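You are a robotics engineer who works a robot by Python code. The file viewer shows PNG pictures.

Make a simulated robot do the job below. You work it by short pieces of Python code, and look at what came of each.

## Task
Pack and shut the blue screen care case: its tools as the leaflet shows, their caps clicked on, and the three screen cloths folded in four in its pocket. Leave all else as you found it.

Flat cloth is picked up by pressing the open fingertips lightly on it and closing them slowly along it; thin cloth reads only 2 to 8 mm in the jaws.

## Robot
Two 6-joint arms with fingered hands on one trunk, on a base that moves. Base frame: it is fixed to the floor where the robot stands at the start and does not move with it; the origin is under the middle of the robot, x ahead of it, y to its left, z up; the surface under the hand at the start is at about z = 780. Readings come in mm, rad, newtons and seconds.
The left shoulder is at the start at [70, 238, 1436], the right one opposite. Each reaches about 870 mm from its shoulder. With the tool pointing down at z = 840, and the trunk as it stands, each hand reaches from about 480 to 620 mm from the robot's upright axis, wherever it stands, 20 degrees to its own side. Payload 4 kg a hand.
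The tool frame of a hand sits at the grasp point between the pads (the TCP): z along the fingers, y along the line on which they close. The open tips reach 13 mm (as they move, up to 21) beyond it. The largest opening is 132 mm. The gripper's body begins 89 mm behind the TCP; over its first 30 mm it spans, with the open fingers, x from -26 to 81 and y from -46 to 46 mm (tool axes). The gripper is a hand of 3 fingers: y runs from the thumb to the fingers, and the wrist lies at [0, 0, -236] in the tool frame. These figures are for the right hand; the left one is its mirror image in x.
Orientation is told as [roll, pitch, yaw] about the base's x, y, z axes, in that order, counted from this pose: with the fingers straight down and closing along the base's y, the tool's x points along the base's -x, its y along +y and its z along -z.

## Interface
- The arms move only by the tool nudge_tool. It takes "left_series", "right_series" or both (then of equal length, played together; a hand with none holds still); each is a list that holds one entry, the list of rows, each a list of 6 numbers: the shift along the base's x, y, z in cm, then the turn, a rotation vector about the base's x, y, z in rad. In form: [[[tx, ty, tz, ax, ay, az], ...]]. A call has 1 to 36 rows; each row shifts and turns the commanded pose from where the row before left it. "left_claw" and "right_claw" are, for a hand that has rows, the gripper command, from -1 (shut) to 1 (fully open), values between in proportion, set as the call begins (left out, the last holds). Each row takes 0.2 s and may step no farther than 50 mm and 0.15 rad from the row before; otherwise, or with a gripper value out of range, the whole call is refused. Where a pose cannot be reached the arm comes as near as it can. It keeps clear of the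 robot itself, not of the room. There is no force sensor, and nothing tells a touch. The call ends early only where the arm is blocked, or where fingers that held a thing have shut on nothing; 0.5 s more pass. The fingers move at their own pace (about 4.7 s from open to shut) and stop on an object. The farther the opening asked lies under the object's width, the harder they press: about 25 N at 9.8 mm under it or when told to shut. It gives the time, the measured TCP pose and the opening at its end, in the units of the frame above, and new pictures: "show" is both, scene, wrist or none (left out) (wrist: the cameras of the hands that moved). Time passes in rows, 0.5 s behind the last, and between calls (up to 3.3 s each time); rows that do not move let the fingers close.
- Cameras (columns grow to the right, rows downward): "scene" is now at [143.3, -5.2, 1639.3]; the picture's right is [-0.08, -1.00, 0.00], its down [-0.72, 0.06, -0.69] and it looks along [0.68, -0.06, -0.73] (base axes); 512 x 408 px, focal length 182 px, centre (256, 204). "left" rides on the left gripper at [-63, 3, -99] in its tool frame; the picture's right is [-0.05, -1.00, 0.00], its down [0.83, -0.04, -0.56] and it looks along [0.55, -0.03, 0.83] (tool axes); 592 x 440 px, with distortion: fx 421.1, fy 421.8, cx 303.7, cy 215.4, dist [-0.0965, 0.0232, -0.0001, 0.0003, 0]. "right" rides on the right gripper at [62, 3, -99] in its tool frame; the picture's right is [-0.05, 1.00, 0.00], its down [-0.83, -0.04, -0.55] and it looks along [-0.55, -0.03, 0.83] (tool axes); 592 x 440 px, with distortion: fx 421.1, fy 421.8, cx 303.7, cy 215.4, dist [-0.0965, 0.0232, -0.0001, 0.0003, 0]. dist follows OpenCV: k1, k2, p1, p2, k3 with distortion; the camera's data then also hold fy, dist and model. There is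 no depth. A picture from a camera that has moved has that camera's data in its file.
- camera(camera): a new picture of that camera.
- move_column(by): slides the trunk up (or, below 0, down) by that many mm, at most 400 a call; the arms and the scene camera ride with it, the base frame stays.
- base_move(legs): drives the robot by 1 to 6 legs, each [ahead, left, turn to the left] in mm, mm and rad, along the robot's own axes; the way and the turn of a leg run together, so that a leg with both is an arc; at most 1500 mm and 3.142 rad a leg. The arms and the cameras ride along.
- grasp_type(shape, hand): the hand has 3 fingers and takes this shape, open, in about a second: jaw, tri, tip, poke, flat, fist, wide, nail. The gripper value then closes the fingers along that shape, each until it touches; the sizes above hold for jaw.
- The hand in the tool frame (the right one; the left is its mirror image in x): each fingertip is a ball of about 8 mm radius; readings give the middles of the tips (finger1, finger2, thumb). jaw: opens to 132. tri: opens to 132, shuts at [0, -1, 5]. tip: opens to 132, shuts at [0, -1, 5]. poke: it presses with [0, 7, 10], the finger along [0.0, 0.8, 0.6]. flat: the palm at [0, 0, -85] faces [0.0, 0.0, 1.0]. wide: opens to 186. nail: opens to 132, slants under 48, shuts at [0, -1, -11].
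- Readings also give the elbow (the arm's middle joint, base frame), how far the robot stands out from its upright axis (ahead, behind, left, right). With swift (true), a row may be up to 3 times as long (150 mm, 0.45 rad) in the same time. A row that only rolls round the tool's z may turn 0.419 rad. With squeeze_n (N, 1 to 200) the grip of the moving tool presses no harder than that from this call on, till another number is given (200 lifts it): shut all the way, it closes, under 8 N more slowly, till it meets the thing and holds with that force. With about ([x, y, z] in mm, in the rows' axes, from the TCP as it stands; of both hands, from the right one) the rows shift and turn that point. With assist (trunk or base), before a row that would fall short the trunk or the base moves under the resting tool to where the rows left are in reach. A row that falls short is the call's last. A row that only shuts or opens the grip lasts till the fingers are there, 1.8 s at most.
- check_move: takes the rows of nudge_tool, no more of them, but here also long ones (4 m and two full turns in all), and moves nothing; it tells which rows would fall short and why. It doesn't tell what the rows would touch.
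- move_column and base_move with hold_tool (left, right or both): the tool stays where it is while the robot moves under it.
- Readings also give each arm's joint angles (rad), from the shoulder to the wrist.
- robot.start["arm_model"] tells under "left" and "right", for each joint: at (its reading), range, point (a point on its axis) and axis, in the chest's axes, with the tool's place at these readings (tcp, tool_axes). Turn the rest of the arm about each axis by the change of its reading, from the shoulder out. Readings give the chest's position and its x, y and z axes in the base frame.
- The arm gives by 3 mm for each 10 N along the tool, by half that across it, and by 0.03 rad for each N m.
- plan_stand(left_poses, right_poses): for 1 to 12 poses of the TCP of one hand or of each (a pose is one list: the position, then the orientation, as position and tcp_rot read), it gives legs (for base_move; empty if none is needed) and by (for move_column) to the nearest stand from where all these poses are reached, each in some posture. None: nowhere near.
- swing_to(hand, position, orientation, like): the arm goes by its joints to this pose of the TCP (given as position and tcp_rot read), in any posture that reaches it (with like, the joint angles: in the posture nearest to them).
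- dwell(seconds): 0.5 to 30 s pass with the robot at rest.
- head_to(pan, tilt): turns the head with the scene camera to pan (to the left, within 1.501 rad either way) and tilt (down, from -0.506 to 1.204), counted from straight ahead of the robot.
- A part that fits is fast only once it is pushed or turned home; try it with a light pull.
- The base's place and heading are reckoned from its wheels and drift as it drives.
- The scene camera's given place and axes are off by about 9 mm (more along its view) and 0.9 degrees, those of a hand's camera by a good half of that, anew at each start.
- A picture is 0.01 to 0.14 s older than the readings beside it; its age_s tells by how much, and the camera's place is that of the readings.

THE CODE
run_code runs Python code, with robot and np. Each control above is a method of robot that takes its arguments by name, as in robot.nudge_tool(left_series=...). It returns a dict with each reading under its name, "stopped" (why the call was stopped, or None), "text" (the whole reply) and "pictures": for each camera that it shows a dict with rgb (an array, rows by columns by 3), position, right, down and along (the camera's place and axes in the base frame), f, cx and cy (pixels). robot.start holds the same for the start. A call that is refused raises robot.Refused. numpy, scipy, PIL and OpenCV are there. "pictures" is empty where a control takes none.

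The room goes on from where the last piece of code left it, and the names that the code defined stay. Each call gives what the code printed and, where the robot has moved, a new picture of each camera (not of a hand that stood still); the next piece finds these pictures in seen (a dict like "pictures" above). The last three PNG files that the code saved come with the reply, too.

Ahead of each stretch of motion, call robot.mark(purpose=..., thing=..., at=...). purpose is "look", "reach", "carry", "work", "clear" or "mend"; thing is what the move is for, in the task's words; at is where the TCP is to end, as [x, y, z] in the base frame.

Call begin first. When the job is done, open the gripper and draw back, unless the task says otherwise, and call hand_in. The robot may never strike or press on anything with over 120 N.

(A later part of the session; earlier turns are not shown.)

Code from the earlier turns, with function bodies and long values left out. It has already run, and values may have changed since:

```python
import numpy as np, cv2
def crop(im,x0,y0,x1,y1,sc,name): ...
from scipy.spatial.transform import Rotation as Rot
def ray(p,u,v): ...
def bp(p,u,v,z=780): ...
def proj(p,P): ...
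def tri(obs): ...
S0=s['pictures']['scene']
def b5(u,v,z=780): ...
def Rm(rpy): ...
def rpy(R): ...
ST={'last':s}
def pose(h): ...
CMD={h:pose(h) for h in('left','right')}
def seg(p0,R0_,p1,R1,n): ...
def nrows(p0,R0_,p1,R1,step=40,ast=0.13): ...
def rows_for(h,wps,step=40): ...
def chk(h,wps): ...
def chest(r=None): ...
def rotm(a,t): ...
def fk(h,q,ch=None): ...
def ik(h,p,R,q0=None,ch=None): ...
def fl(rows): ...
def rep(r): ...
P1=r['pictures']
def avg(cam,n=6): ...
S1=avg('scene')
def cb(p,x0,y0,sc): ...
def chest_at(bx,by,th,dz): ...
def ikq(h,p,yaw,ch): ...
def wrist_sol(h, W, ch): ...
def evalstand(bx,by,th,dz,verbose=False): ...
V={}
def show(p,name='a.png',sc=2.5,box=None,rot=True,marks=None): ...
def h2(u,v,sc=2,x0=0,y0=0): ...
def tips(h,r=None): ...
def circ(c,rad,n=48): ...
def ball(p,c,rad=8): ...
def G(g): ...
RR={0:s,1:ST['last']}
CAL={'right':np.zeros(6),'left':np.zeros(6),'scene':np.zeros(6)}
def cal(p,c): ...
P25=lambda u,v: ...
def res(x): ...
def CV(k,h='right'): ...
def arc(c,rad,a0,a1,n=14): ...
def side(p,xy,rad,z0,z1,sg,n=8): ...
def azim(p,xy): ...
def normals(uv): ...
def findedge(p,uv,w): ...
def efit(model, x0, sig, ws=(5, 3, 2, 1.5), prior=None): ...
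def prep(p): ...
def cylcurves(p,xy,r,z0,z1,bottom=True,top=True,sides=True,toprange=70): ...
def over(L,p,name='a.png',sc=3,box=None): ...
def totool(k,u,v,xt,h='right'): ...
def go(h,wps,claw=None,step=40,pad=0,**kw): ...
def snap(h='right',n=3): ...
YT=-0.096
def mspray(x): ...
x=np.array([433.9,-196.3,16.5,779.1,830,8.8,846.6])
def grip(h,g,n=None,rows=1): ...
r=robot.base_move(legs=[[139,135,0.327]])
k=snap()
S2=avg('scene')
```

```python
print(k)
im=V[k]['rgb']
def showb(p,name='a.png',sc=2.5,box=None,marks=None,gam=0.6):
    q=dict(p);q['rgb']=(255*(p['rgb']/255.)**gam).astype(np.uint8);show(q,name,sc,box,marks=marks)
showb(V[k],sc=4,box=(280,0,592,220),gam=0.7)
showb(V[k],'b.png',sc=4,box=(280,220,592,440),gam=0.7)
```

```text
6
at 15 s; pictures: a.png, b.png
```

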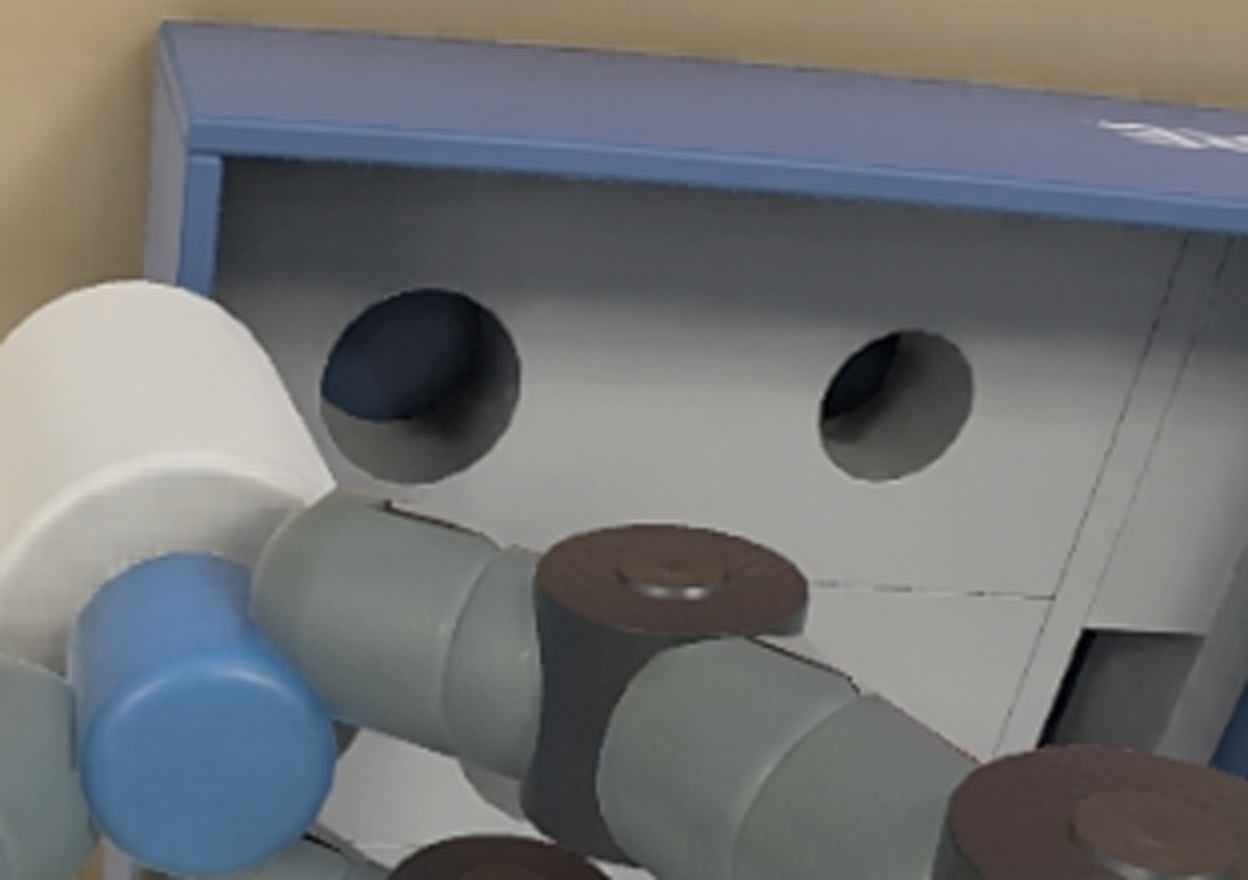

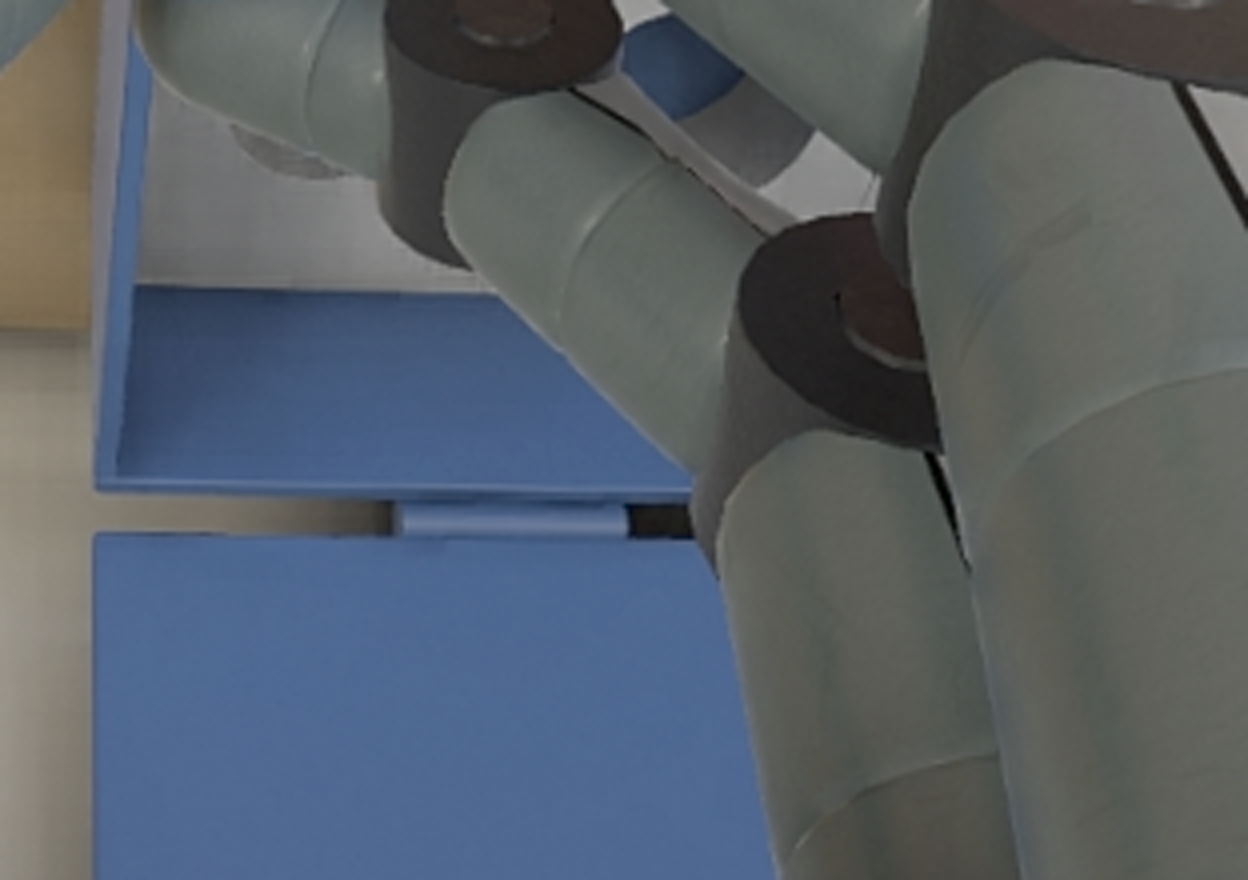

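```python
p=CV(6);A=lambda u,v,z:bp(p,*h2(u,v,4,280,0),z);Bq=lambda u,v,z:bp(p,*h2(u,v,4,280,220),z)
print('FR bottom',A(163,20,779))
for z in(850,855,860,865): print(z,'FR top',A(190,120,z),'inner',A(222,157,z),'front edge',A(1240,200,z),'BR top',Bq(96,490,z),'BR inner',Bq(118,476,z),'lid',Bq(95,533,z+8))
for z in(810,815,820): print(z,'foam back',Bq(400,293,z),'hy',A(421,385,z),'hb',A(896,405,z),'hs far',Bq(320,179,z),'slot',A(1085,629,z))
# leaflet layout by homography
Hh=cv2.getPerspectiveTransform(np.float32([[966,564],[488,593],[479,346],[944,323]]),np.float32([[0,0],[0,388],[200,388],[200,0]]))
for n,q in dict(spray=(902,383),green=(821,386),red=(866,452),brush=(826,521),yellow=(913,513),purple=(755.5,452),div=(728,455)).items(): print(n,cv2.perspectiveTransform(np.float32([[q]]),Hh)[0,0])
for n,a,b in [('lidL',h2(190,90,8,115,180),h2(472,117,5,130,170)),('lidR',h2(847,97,8,115,180),h2(887,221,5,130,170)),('FRb',h2(853,686,8,115,180),h2(784,610,5,130,170)),('FLt',h2(180,615,8,115,180),h2(390,437,5,130,170))]: print(n,tri([(S1,*a),(S2,*b)]))
```

```text
FR bottom [559.7 124.4 779. ]
850 FR top [561.5 124.4 850. ] inner [565.6 128.1 850. ] front edge [571.4 250.1 850. ] BR top [773.  107.2 850. ] BR inner [769.3 111.3 850. ] lid [775.1 106.9 858. ]
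855 FR top [560.6 124.2 855. ] inner [564.6 127.7 855. ] front edge [570.3 246.7 855. ] BR top [766.9 107.3 855. ] BR inner [763.2 111.3 855. ] lid [768.6 107.  863. ]
860 FR top [559.7 123.9 860. ] inner [563.7 127.3 860. ] front edge [569.2 243.3 860. ] BR top [760.7 107.5 860. ] BR inner [757.2 111.4 860. ] lid [762.1 107.2 868. ]
865 FR top [558.9 123.6 865. ] inner [562.7 127.  865. ] front edge [568.  239.8 865. ] BR top [754.6 107.6 865. ] BR inner [751.1 111.4 865. ] lid [755.7 107.4 873. ]
810 foam back [765.1 168.1 810. ] hy [606.3 160.3 810. ] hb [610.5 232.4 810. ] hs far [734.6 150.8 810. ] slot [648.6 273.1 810. ]
815 foam back [760.1 167.  815. ] hy [604.6 159.3 815. ] hb [608.8 229.9 815. ] hs far [730.3 150.  815. ] slot [646.  269.7 815. ]
820 foam back [755.2 165.8 820. ] hy [602.9 158.3 820. ] hb [607.  227.5 820. ] hs far [726.  149.2 820. ] slot [643.5 266.4 820. ]
spray [151.2  39.9]
green [152.2 107.9]
red [95.6 74.8]
brush [ 41.3 112.2]
yellow [43.7 40. ]
purple [100.6 166.1]
div [ 99.4 188.8]
lidL (array([ 812.8,  488.2, 1064.8]), [1.5, 1.5])
lidR (array([ 787.9,  107.4, 1053.2]), [1.0, 1.0])
FRb (array([550.5, 130.4, 780.7]), [0.6, 0.6])
FLt (array([587.2, 509.3, 860.1]), [2.3, 2.3])
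at 15 s; pictures: none, as the robot has not moved
```

```python
r=go('right',[([660,142,945],[0,0,0.25],35),([713.5,151,935],[0,0,0.44],25)])
print(r['right_fingertips']);k=snap();print(k)
showb(CV(k),sc=2.5,gam=0.7,marks=[circ([714,151.3,814],18),circ([605,159.6,814],15),circ([721,219,814],26),circ([661.5,190.7,814],21)])
```

```text
left [405.1, 730.7, 1116.8] [-0.003, 0.002, 0.328] gap 131.8 | right [712.8, 149.9, 935.2] [0.002, 0.005, 0.44] gap 6.4 | t 16.5 stopped None
[[12.5, 12.6, 5.7], [-12.8, 5.0, 4.2], [-0.1, -13.0, 4.1]]
7
at 17 s; pictures: scene, right, a.png
```

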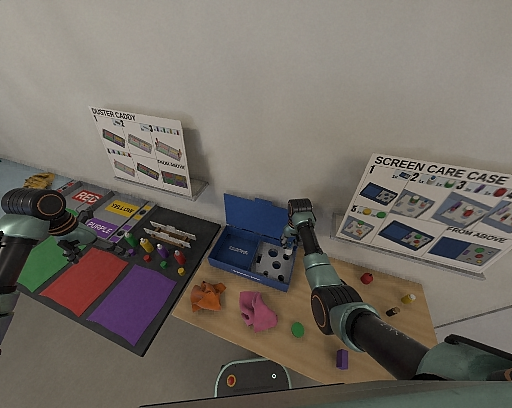

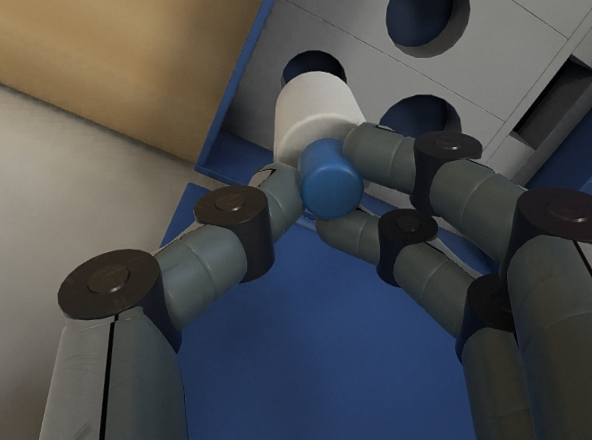

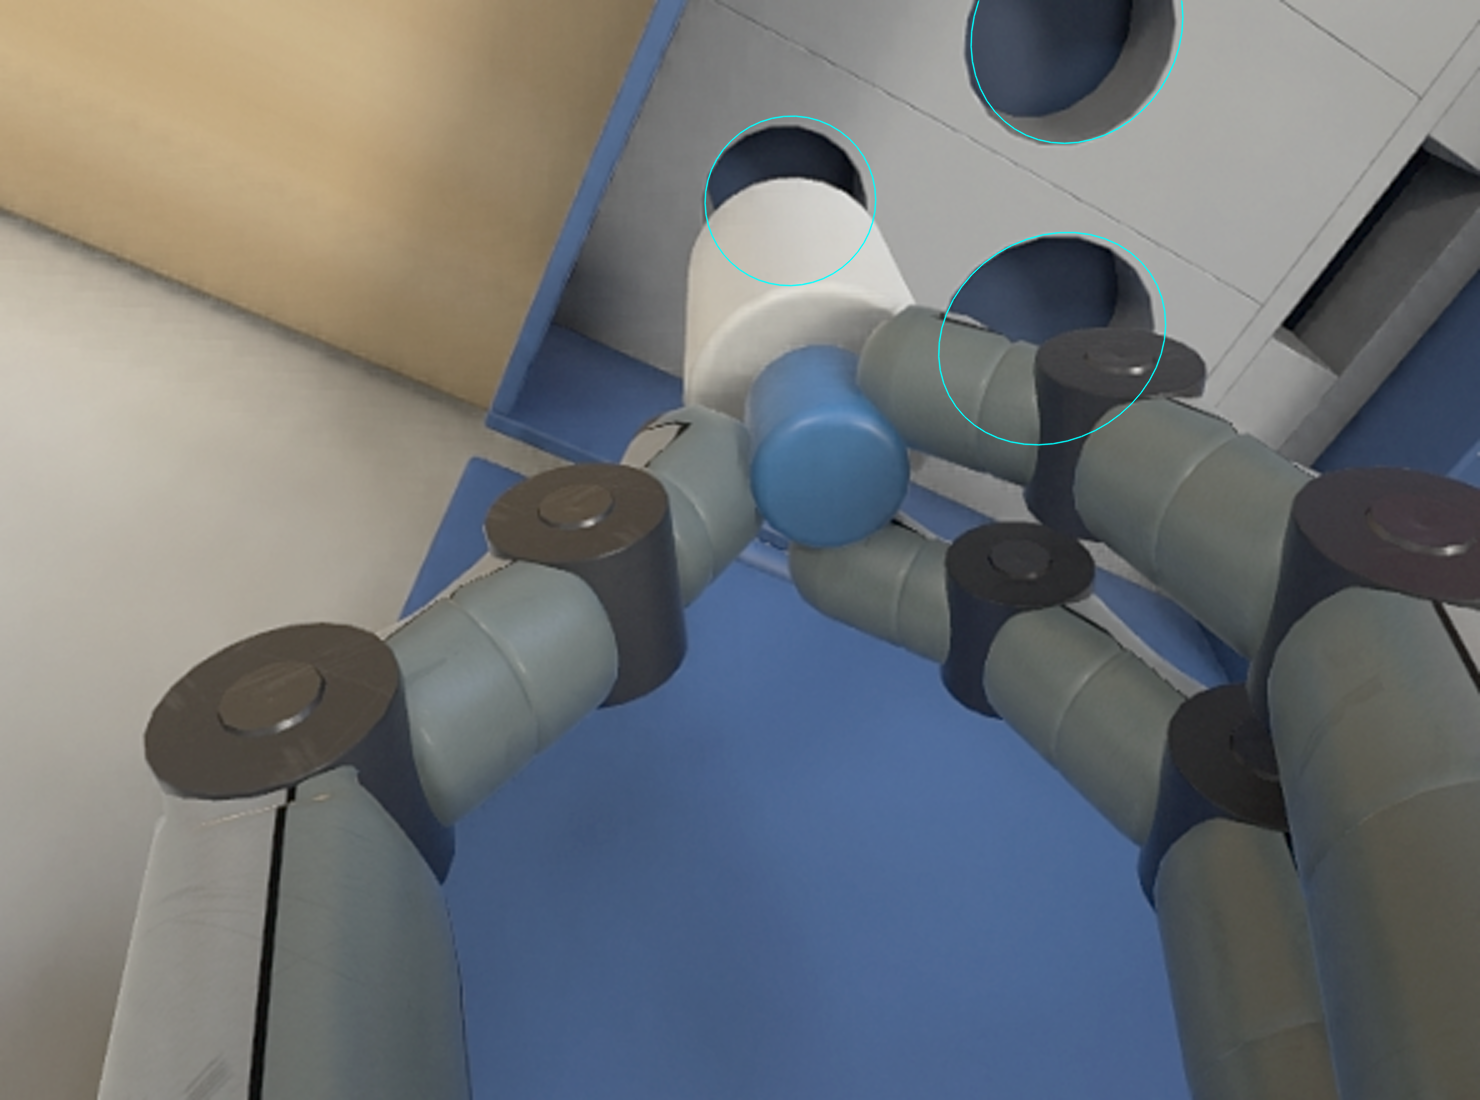

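```python
for n,a,b in [('seam',h2(1055,597,4,280,0),P25(1419,97)),('slot',h2(1085,629,4,280,0),P25(1427,135)),('BRtop',h2(96,490,4,280,220),P25(485,427)),('BRinner',h2(118,476,4,280,220),P25(505,415)),('lid',h2(95,533,4,280,220),P25(471,457))]:
    print(n,tri([(CV(6),*a),(CV(7),*b)]))
def mh(x):
    z=x[0];p6,p7=CV(6),CV(7)
    return [(p7,arc([x[1],x[2],z],x[3],125,285,20)),(p6,arc([x[1],x[2],z],x[3],-45,5,6)),
            (p7,arc([x[4],x[5],z],x[6],110,255,20)),(p6,arc([x[4],x[5],z],x[6],15,45,4)),
            (p7,arc([x[7],x[8],z],x[9],-85,100,20)),
            (p6,arc([x[10],x[11],z],x[12],0,350,30)),(p6,arc([x[13],x[14],z],x[15],0,350,30))]
xh=efit(mh,[814,715,150.5,17.5,721,216,24,661.5,188,21,605,159.6,14.5,609.3,230.6,11.5],[1]+[5,5,3]*5);print(xh[0],xh[1:].reshape(-1,3))
def held(k,x,rad,z0,z1,h='right'):
    # x: axis point at tool z=5 and slopes; returns camera in object frame (z up)
    p=CV(k,h);P=np.array(RR[k][h+'_position']);R=Rm(RR[k][h+'_tcp_rot'])
    Ro=R@Rot.from_rotvec([-x[3],x[2],0]).as_matrix()@np.diag([-1.,1,-1]);O=P+R@np.array([x[0],x[1],5])
    q=dict(p);q['position']=Ro.T@(p['position']-O)
    for a in('right','down','along'):q[a]=Ro.T@p[a]
    return q,O,Ro
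def mb(x,k=7):
    q,O,Ro=held(k,x,0,0,0);zb=-x[4]
    a=azim(q,[0,0])
    return [(q,arc([0,0,zb],16.5,a+110,a+250)),(q,side(q,[0,0],16.5,zb+2,zb+45,-1)),(q,side(q,[0,0],16.5,zb+2,zb+35,1)),(q,arc([0,0,zb+51],8.8,a+130,a+240)),(q,arc([0,0,zb+67.5],8.8,a-70,a+70))]
xb=efit(mb,[1,1,0,0,62.5],[3,3,.05,.05,0.7]);np.set_printoptions(precision=3);print(xb);np.set_printoptions(precision=1)
q,O,Ro=held(7,xb,0,0,0);print('bottom',O+Ro@[0,0,-xb[4]],'grip',O,'axis',np.degrees(Ro[:2,2]))
show(CV(7),sc=4,box=(230,0,530,240),marks=[c for q_,c in mh(xh) if q_['rgb'] is V[7]['rgb']]+[O+c@Ro.T for q_,c in mb(xb)])
```

```text
seam (array([642.6, 265.9, 810. ]), [0.3, 0.3])
slot (array([648.2, 272.4, 810.6]), [0.3, 0.3])
BRtop (array([764. , 107.4, 857.4]), [0.0, 0.0])
BRinner (array([759.6, 110.9, 858.1]), [0.4, 0.4])
lid (array([767.1, 107.1, 864.2]), [0.0, 0.0])
rms 0.33
811.8431025141765 [[715.9 150.8  17.2]
 [721.6 218.3  24.7]
 [662.5 190.3  21. ]
 [606.3 159.8  14.5]
 [610.2 231.5  11.6]]
rms 0.49
[ 2.88   1.637 -0.025 -0.043 60.923]
bottom [711.6 148.4 869.4] grip [709.5 150.2 930.2] axis [-2.   1.7]
at 17 s; pictures: a.png
```

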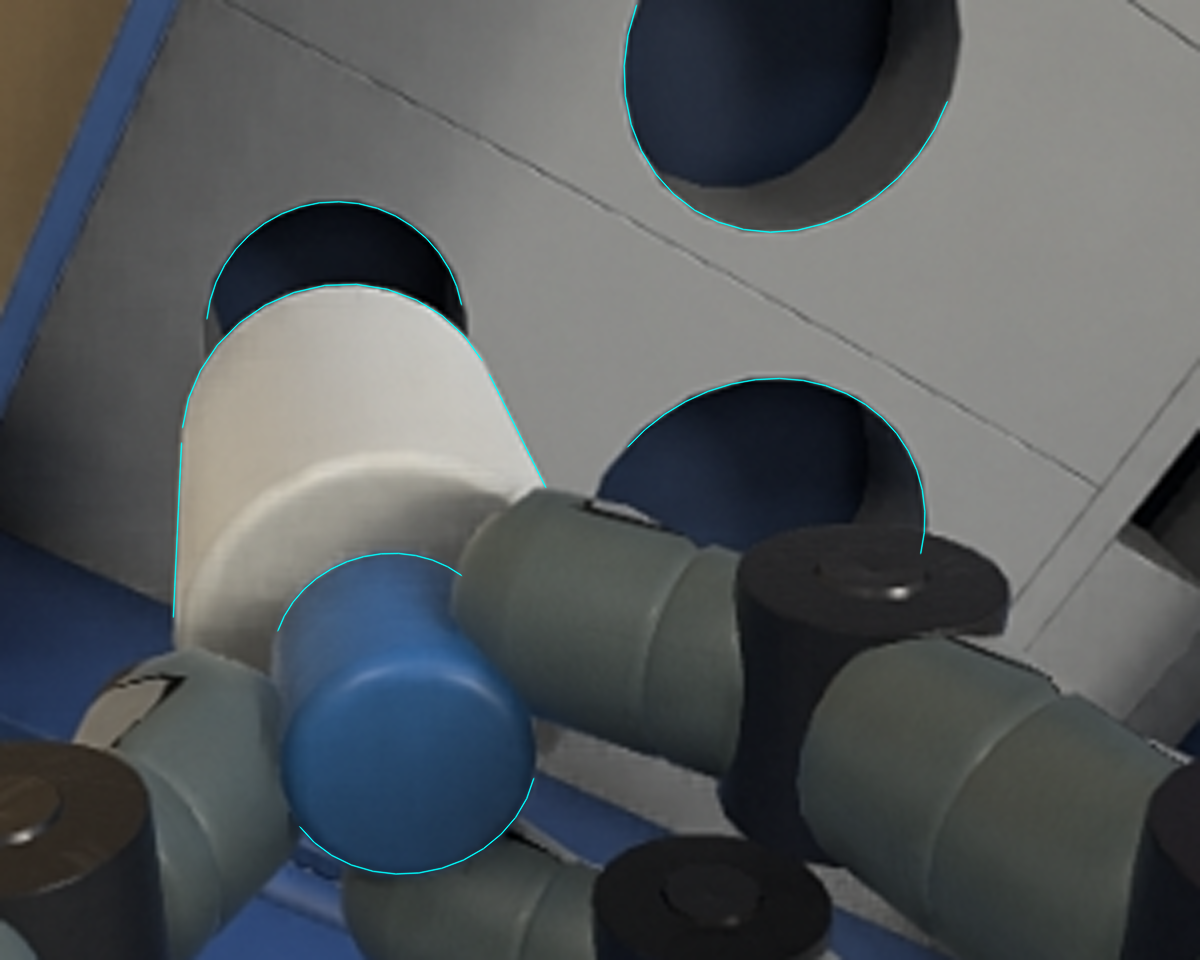

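```python
def place_pose(h,bottom,axis,target,dyaw=0):
    P,R=pose(h);v=np.cross(axis,[0,0,1.]);Rc=Rot.from_euler('z',dyaw).as_matrix()@Rot.from_rotvec(v).as_matrix()
    return np.array(target)-Rc@(bottom-P),Rc@R
pt,Rt=place_pose('right',O+Ro@[0,0,-xb[4]],Ro[:,2],[716.2,150.8,818])
print(pt,rpy(Rt)*57.3)
r=go('right',[(pt+[0,0,20],Rt,18),(pt,None,10)])
k=snap();print(k,r['right_fingertips'])
xb=efit(lambda x:mb(x,k),xb,[3,3,.05,.05,0.7],ws=(3,2,1.5))
q,O,Ro=held(k,xb,0,0,0);print(xb,'bottom',O+Ro@[0,0,-xb[4]],'grip',O,'axis',np.degrees(Ro[:2,2]))
showb(CV(k),sc=6,box=(230,30,430,190),marks=[circ([xh[1],xh[2],xh[0]],xh[3])]+[O+c@Ro.T for q_,c in mb(xb,k)],gam=0.7)
```

```text
[719.7 150.4 883.8] [ 2.5  1.4 25.2]
left [405.3, 730.8, 1116.7] [-0.002, 0.002, 0.328] gap 131.8 | right [719.3, 151.6, 884.2] [0.044, 0.023, 0.44] gap 6.4 | t 18.5 stopped None
8 [[12.5, 12.6, 5.7], [-12.8, 5.0, 4.2], [-0.1, -13.0, 4.1]]
rms 0.43
[ 2.9  1.6 -0.  -0.  60.6] bottom [716.  152.  818.8] grip [715.8 152.  879.3] axis [-0.2 -0. ]
at 18 s; pictures: scene, right, a.png
```

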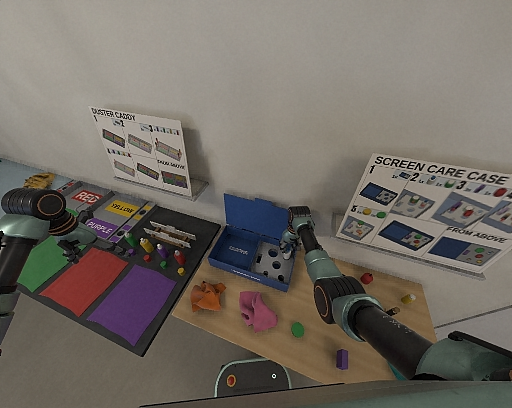

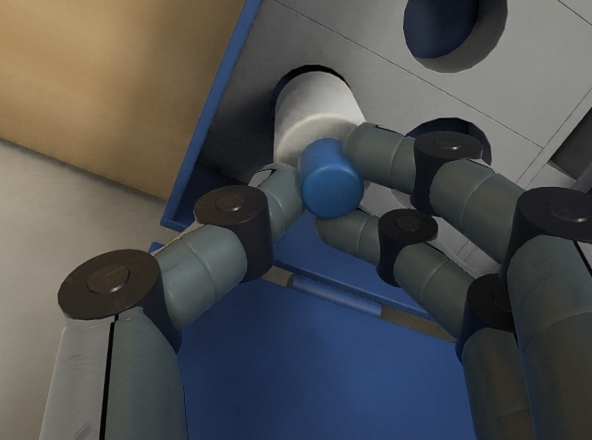

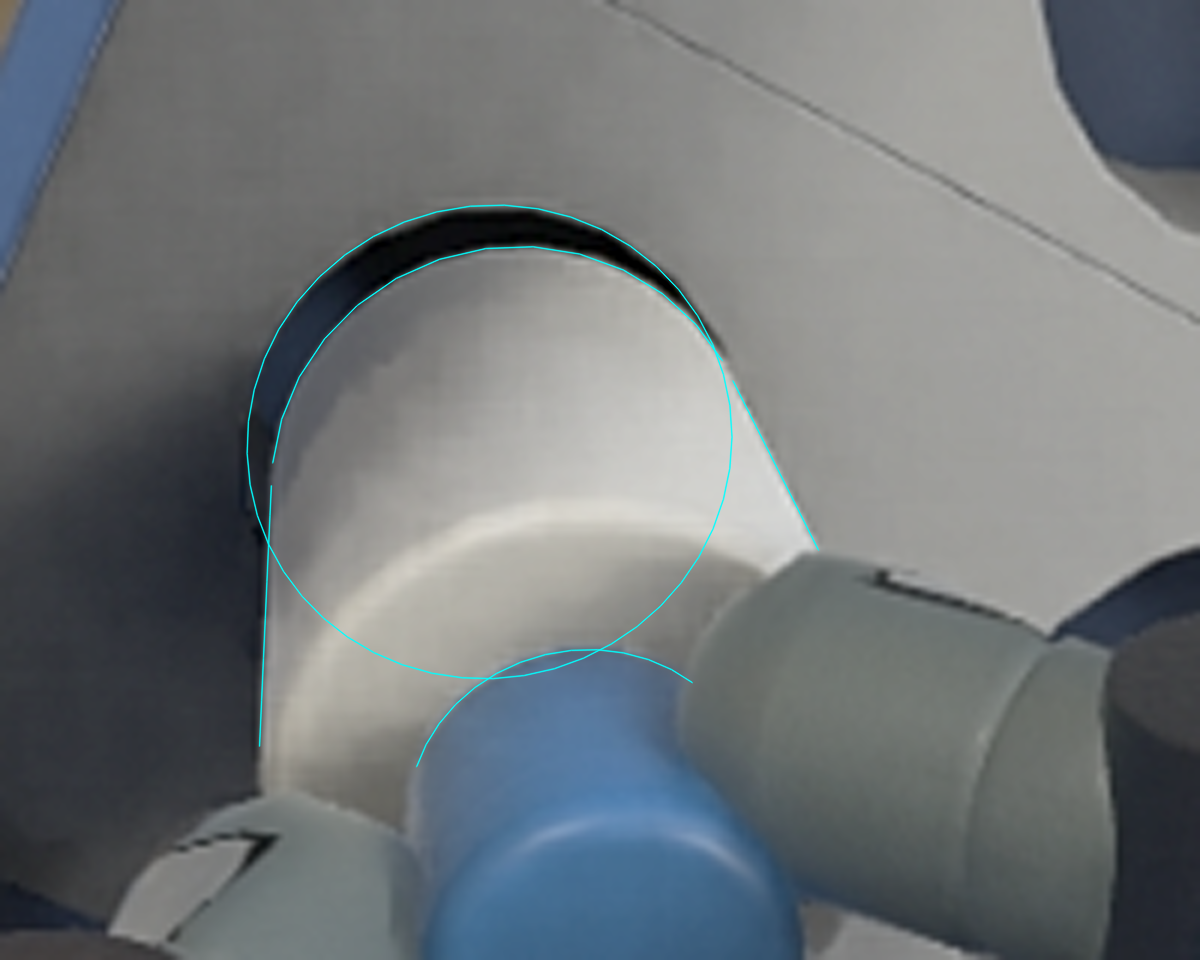

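```python
def rel(h,ds,claw=None,**kw):
    a={h+'_series':fl([list(np.r_[np.array(d[:3])/10,(d[3:] if len(d)>3 else [0,0,0])]) for d in ds])}
    if claw is not None:a[h+'_claw']=float(claw)
    r=robot.nudge_tool(**a,**kw);rep(r);return r
r=rel('right',[[0.6,-1.1,-2],[0,0,-3],[0,0,-4],[0,0,-5]])
k=snap();print(k,r['right_fingertips'])
q,O,Ro=held(k,xb,0,0,0)
showb(CV(k),sc=6,box=(230,30,430,230),marks=[circ([716.5,150.8,xh[0]],17.6)]+[O+c@Ro.T for q_,c in mb(xb,k)],gam=0.7)
```

```text
left [405.4, 730.8, 1116.6] [-0.003, 0.002, 0.328] gap 131.8 | right [720.2, 150.2, 870.3] [0.044, 0.023, 0.44] gap 6.4 | t 19.6 stopped None
9 [[12.5, 12.6, 5.7], [-12.8, 5.0, 4.2], [-0.1, -13.0, 4.1]]
at 20 s; pictures: scene, right, a.png
```

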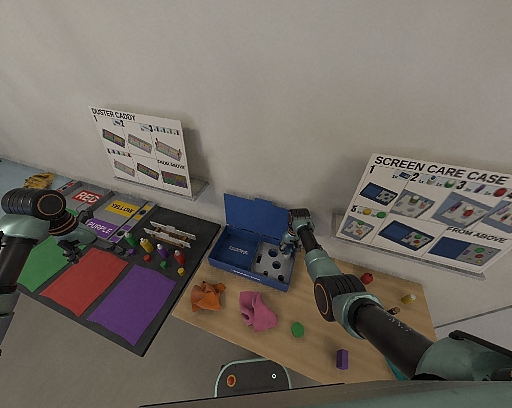

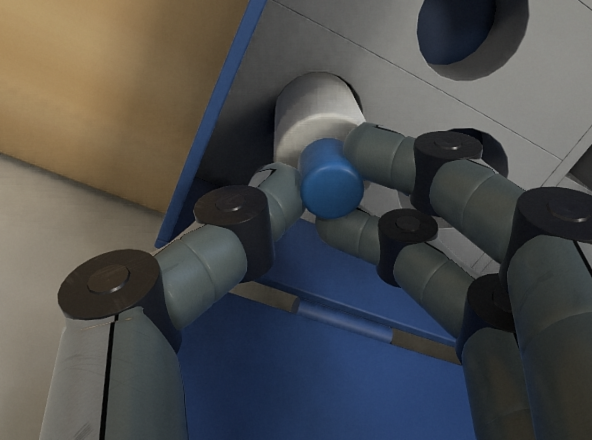

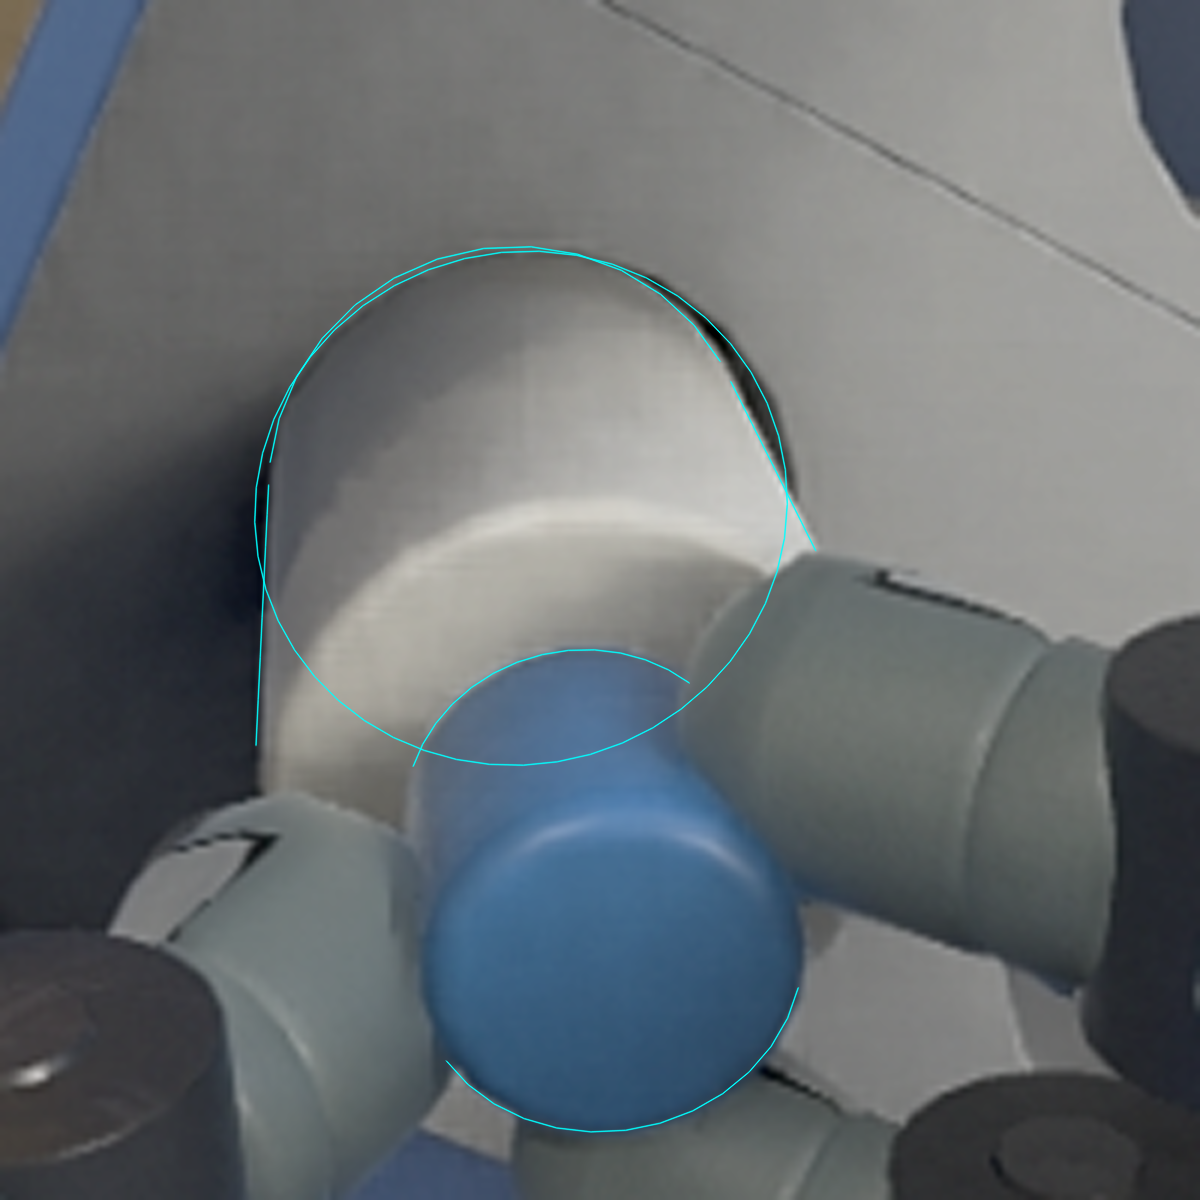

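```python
r=rel('right',[[0,0.3,-7],[0,0,-7],[0,0,-4]])
robot.mark(purpose='clear',thing='spray bottle',at=[715,150,900])
r=grip('right',G(23))
k=snap();print(k)
showb(CV(k),sc=2.5,gam=0.7)
```

```text
left [405.4, 730.8, 1116.7] [-0.003, 0.002, 0.328] gap 131.8 | right [720.2, 150.4, 851.6] [0.044, 0.023, 0.44] gap 6.4 | t 20.5 stopped None
left [405.2, 730.8, 1116.7] [-0.002, 0.002, 0.328] gap 131.8 | right [720.2, 150.4, 852.1] [0.044, 0.023, 0.44] gap 22.4 | t 21.7 stopped None
[[13.1, 20.5, 5.2], [-11.8, 18.9, 5.1], [-0.1, -20.6, 4.1]]
10
at 22 s; pictures: scene, right, a.png
```

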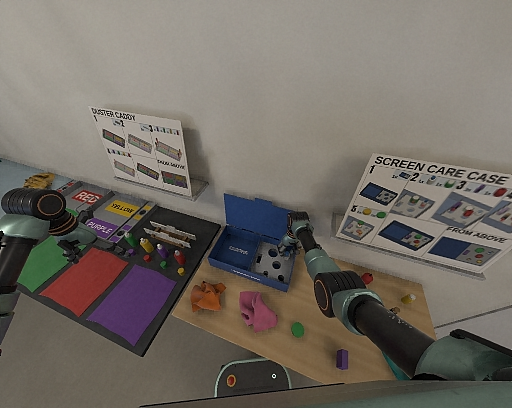

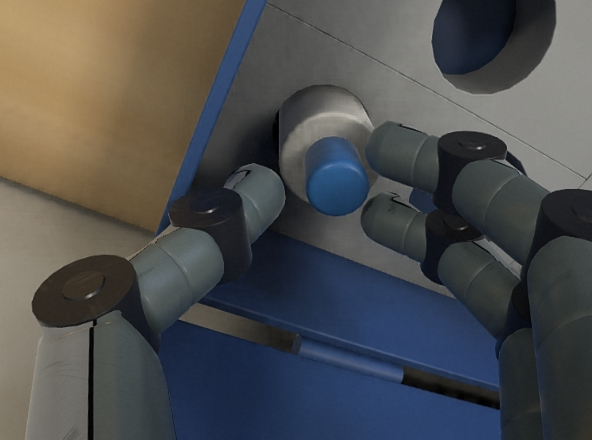

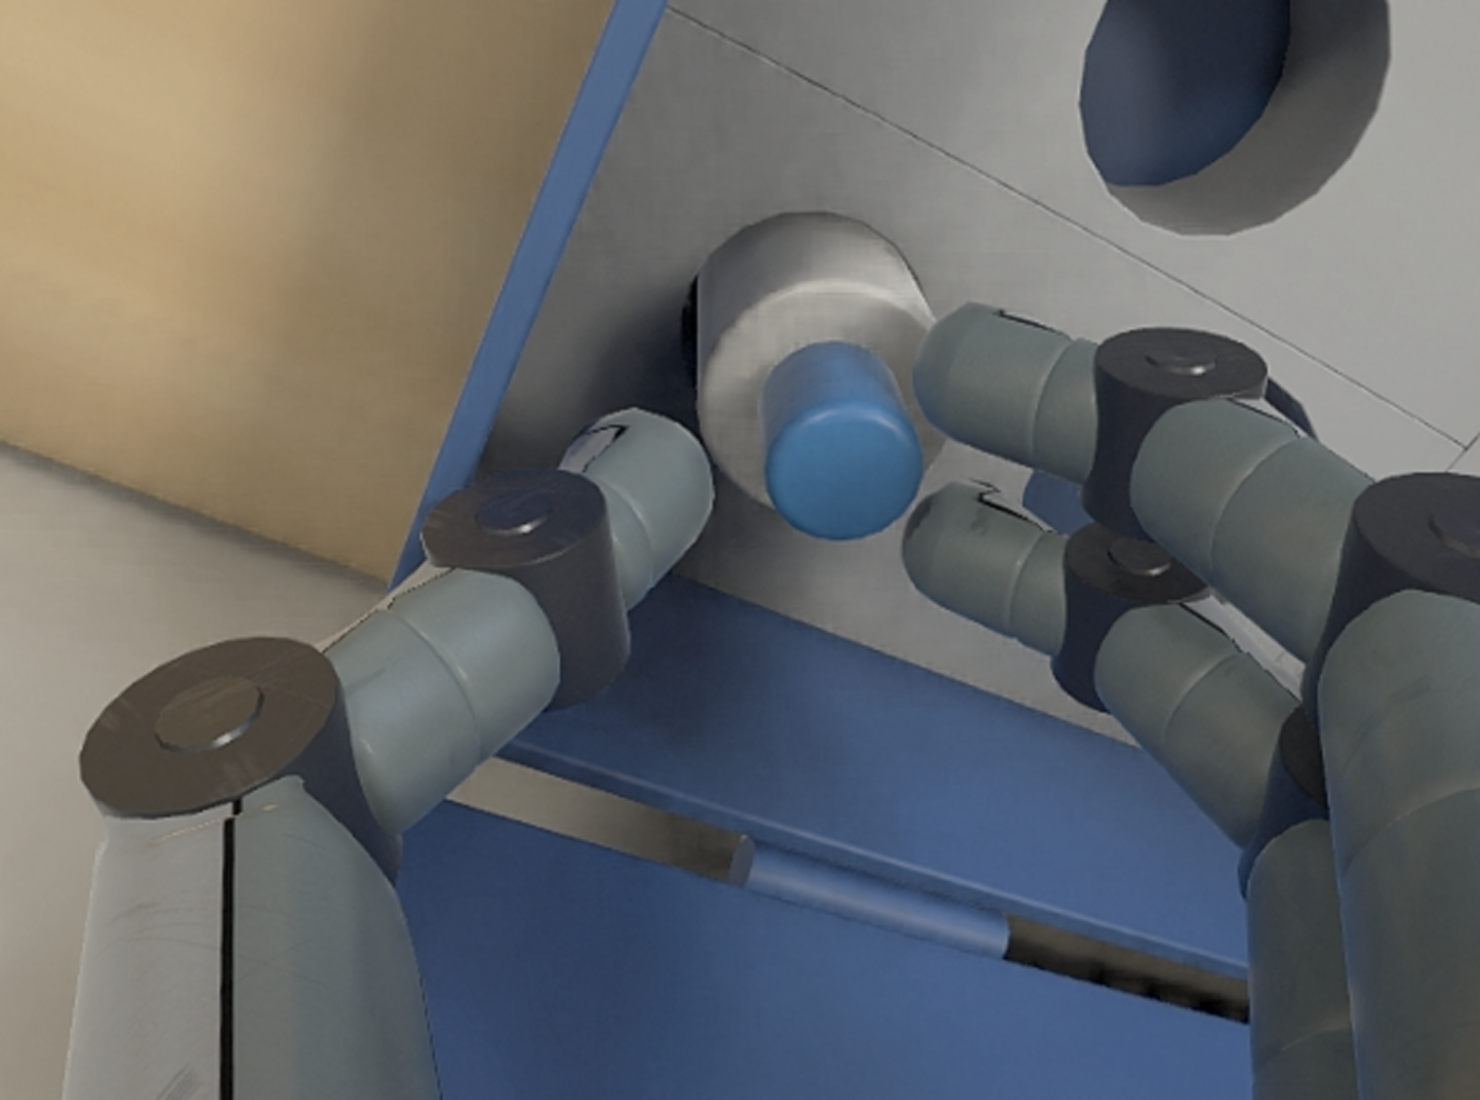

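```python
robot.mark(purpose='reach',thing='green jar',at=[622,-103,825])
P,R=pose('right')
r=go('right',[(P+[-2,1,25],None,25),([695,130,915],[0,0,0.4],40),([625,-40,915],[0,0,0.25],45),([608,-103,880],[0,0,0.2],35)],claw=G(72))
k=snap();print(k)
def mg(x,ks=(0,1,2)):
    L=[]
    for kk in ks:
        p=CV(kk);a=azim(p,x[:2])
        L+=cylcurves(p,x[:2],x[2],x[3],x[4],top=False,sides=kk!=0)+[(p,arc([*x[:2],x[6]],x[5],a-80,a+80)),(p,arc([*x[:2],x[4]],x[5],a+110,a+250))]
    return L
xg=efit(mg,[622.7,-102.7,23,779,823,19.5,832],[5,5,3,1,5,3,5]);print(xg)
xg2=efit(lambda x:mg(x,(k,)),xg,[5,5,.1,.3,.3,.1,.3],ws=(12,6,3,2));print(xg2)
over(mg(xg2,(k,)),CV(k),sc=4,box=(170,60,490,290))
```

```text
left [405.5, 730.3, 1116.9] [-0.002, 0.002, 0.328] gap 131.8 | right [661.9, 50.3, 915.5] [-0.007, -0.011, 0.335] gap 72.0 | t 23.7 stopped stopped in row 8 (right hand): the arm was blocked; the commanded pose is now the measured one
11
rms 0.57
[ 623.5 -102.7   23.2  779.9  825.    20.3  832.6]
rms 0.0
[ 623.5 -102.7   23.2  779.9  825.    20.3  832.6]
at 24 s; pictures: scene, right, a.png
```

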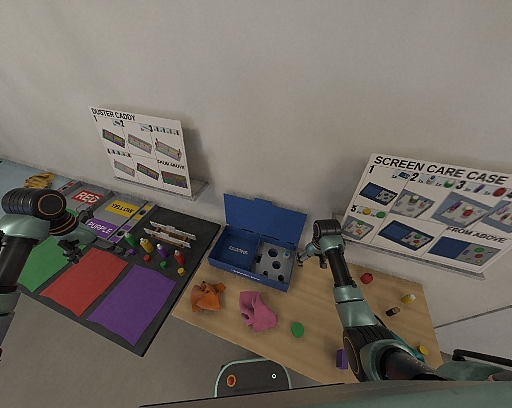

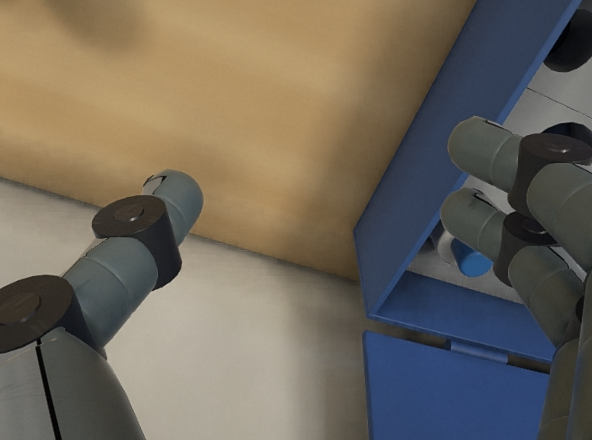

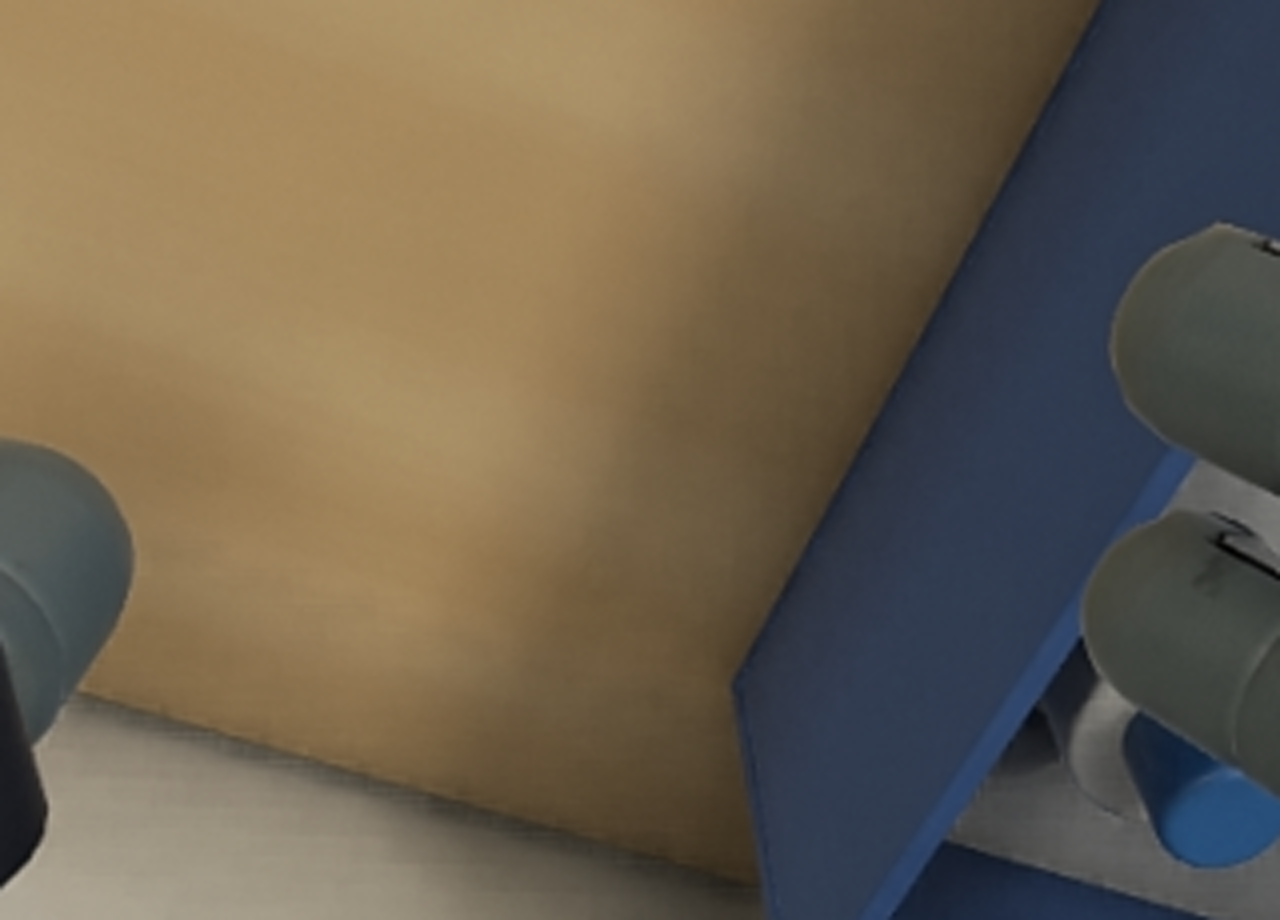

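```python
S3=avg('scene')
crop(S2['rgb'],290,140,512,290,5,'a.png');crop(S3['rgb'],290,140,512,290,5,'b.png')
pp=cal(P1['right'],CAL['right'])
print('ledge FL',tri([(S1,*h2(28,770,9,235,120)),(S2,*h2(1003,343,5,130,170))]))
print('ledge FR',tri([(S1,*h2(990,762,9,235,120)),(pp,156,150)]),tri([(S1,*h2(990,762,9,235,120)),(pp,156,168)]))
print('sheet BL',tri([(S1,*h2(60,738,9,235,120)),(S2,*h2(1035,330,5,130,170))]))
print('sheet BR',tri([(S1,*h2(955,735,9,235,120)),(pp,181,177)]))
print('left ledge FR',tri([(S0,*h2(420,378,4,0,110)),(S2,*h2(325,152,5,130,170))]))
print(r['text'])
```

```text
ledge FL (array([ 663.2,   25.5, 1085. ]), [1.2, 1.2])
ledge FR (array([ 629.1, -421.7, 1088.4]), [1.5, 1.5]) (array([ 615.3, -412.7, 1103.8]), [3.8, 3.8])
sheet BL (array([ 665.7,    9.4, 1103. ]), [0.7, 0.7])
sheet BR (array([ 630.1, -401.6, 1107.5]), [4.1, 4.1])
left ledge FR (array([ 726.1,  590.5, 1076.7]), [0.2, 0.2])
clock: 23.7
left_position: [405.5, 730.3, 1116.9]
left_tcp_rot: [-0.002, 0.002, 0.328]
left_finger_gap: 131.8
left_shape: jaw
left_fingertips: [[-11.8, 74.6, 5.1], [11.8, 73.7, 5.3], [-0.2, -75.2, 4.0]]
left_joint angles: [0.307, 0.827, 0.0, 1.77, 0.888, -2.007, 1.733]
left_elbow: [117.0, 658.0, 1238.0]
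right_position: [661.9, 50.3, 915.5]
right_tcp_rot: [-0.007, -0.011, 0.335]
right_finger_gap: 72.0
right_shape: jaw
right_fingertips: [[11.6, 42.7, 4.9], [-11.4, 44.1, 4.8], [0.0, -45.2, 3.8]]
right_joint angles: [0.201, 0.106, 0.0, 1.538, 0.099, -1.726, -1.583]
right_elbow: [356.0, -48.0, 1130.0]
right joints allow a turn about the tool's z of: [4.538, -1.396]
trunk travel left (down, up): [-882.0, 58.0]
robot x, y, heading: [111.5, 155.9, 0.33]
stands out: [550.0, 260.0, 550.0, 350.0]
chest position: [117.3, 158.1, 1435.7]
chest axes: [[0.9466, 0.3223, -0.0022], [-0.3223, 0.9466, -0.0005], [0.002, 0.0012, 1.0]]
head pan, tilt: [-0.086, 0.812]
stopped in row 8 (right hand): the arm was blocked; the commanded pose is now the measured one
at 24 s; pictures: a.png, b.png
```

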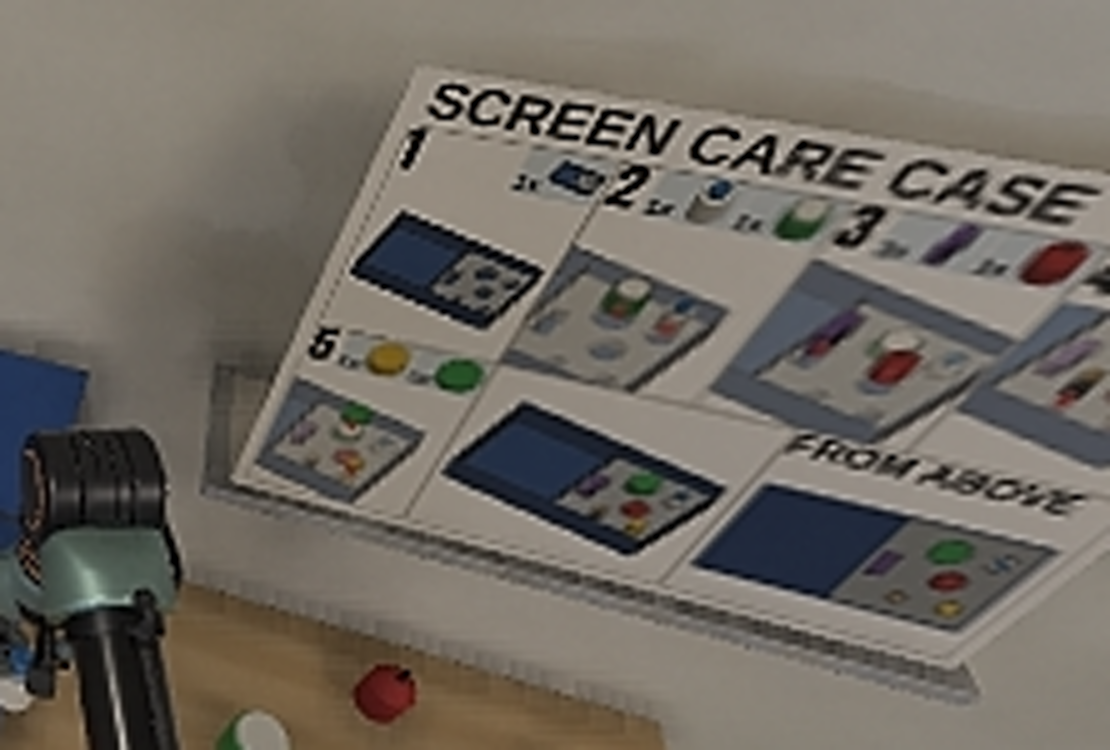

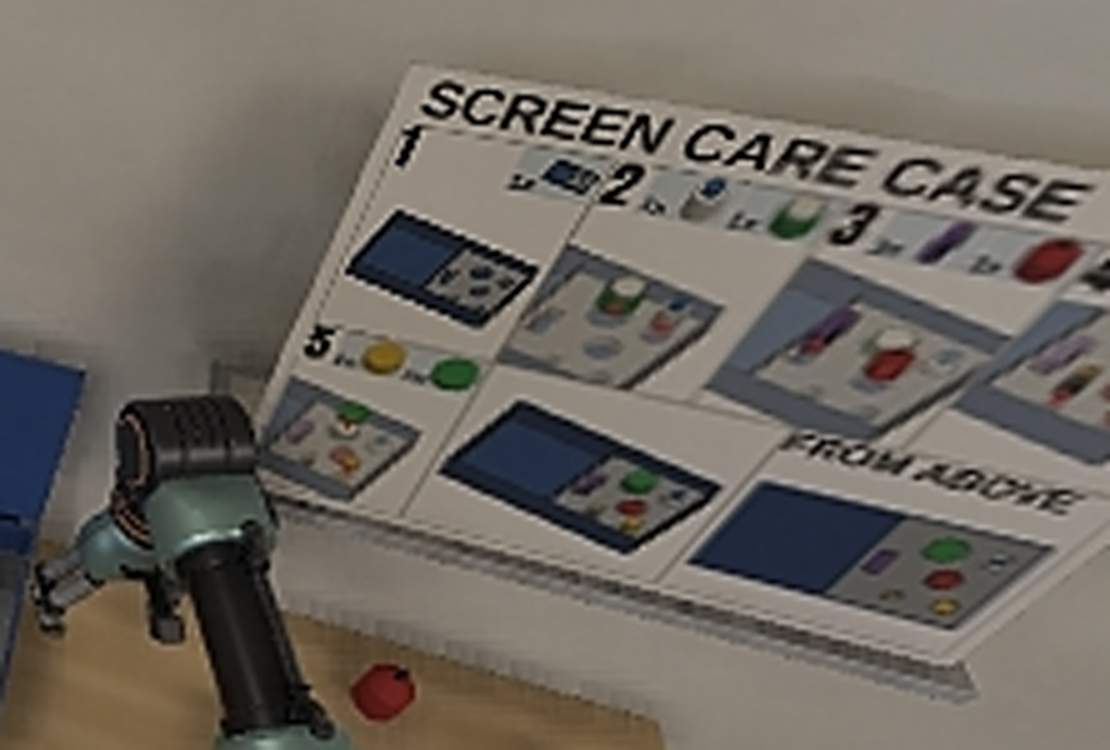

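```python
def plane(p,a,b):
    o,d1=ray(p,*a);_,d2=ray(p,*b);n=np.cross(d1,d2);n/=np.linalg.norm(n);return n,n@o
def line_at(pl1,pl2,y): return np.linalg.solve(np.array([pl1[0],pl2[0],[0,1,0]]),[pl1[1],pl2[1],y])
show(CV(0),'a.png',sc=3,box=(100,340,592,440));show(pp,'b.png',sc=3,box=(100,110,592,210))
for nm,a,b in [('low',((130,362),(555,364)),((157,149),(548,127))),('up',((150,402),(545,402)),((157,168),(548,147)))]:
    print(nm,[line_at(plane(CV(0),*a),plane(pp,*b),y) for y in(-400,-200,0)])
crop(S3['rgb'],290,200,400,390,6,'c.png')
q=ST['last']['right_joint angles'];F=fk('right',q);print(F[2],proj(S3,[F[2][5],F[2][6],F[2][3],F[0]]))
```

```text
low [array([ 637.2, -400. , 1086.3]), array([ 654. , -200. , 1085.8]), array([ 670.8,    0. , 1085.3])]
up [array([ 636.7, -400. , 1100.1]), array([ 651.8, -200. , 1100.5]), array([ 666.9,    0. , 1100.9])]
{0: array([ 234.4,   18.5, 1436. ]), 1: array([ 256.9,  -47.6, 1436. ]), 3: array([ 356. ,  -49.3, 1129.7]), 4: array([ 456. ,  -19. , 1117.2]), 5: array([ 656.4,   48.4, 1153.4]), 6: array([ 657.3,   48.4, 1098.4])} [[328.9 226.6]
 [324.4 235.7]
 [375.5 349.4]
 [312.7 259.1]]
at 24 s; pictures: a.png, b.png, c.png
```

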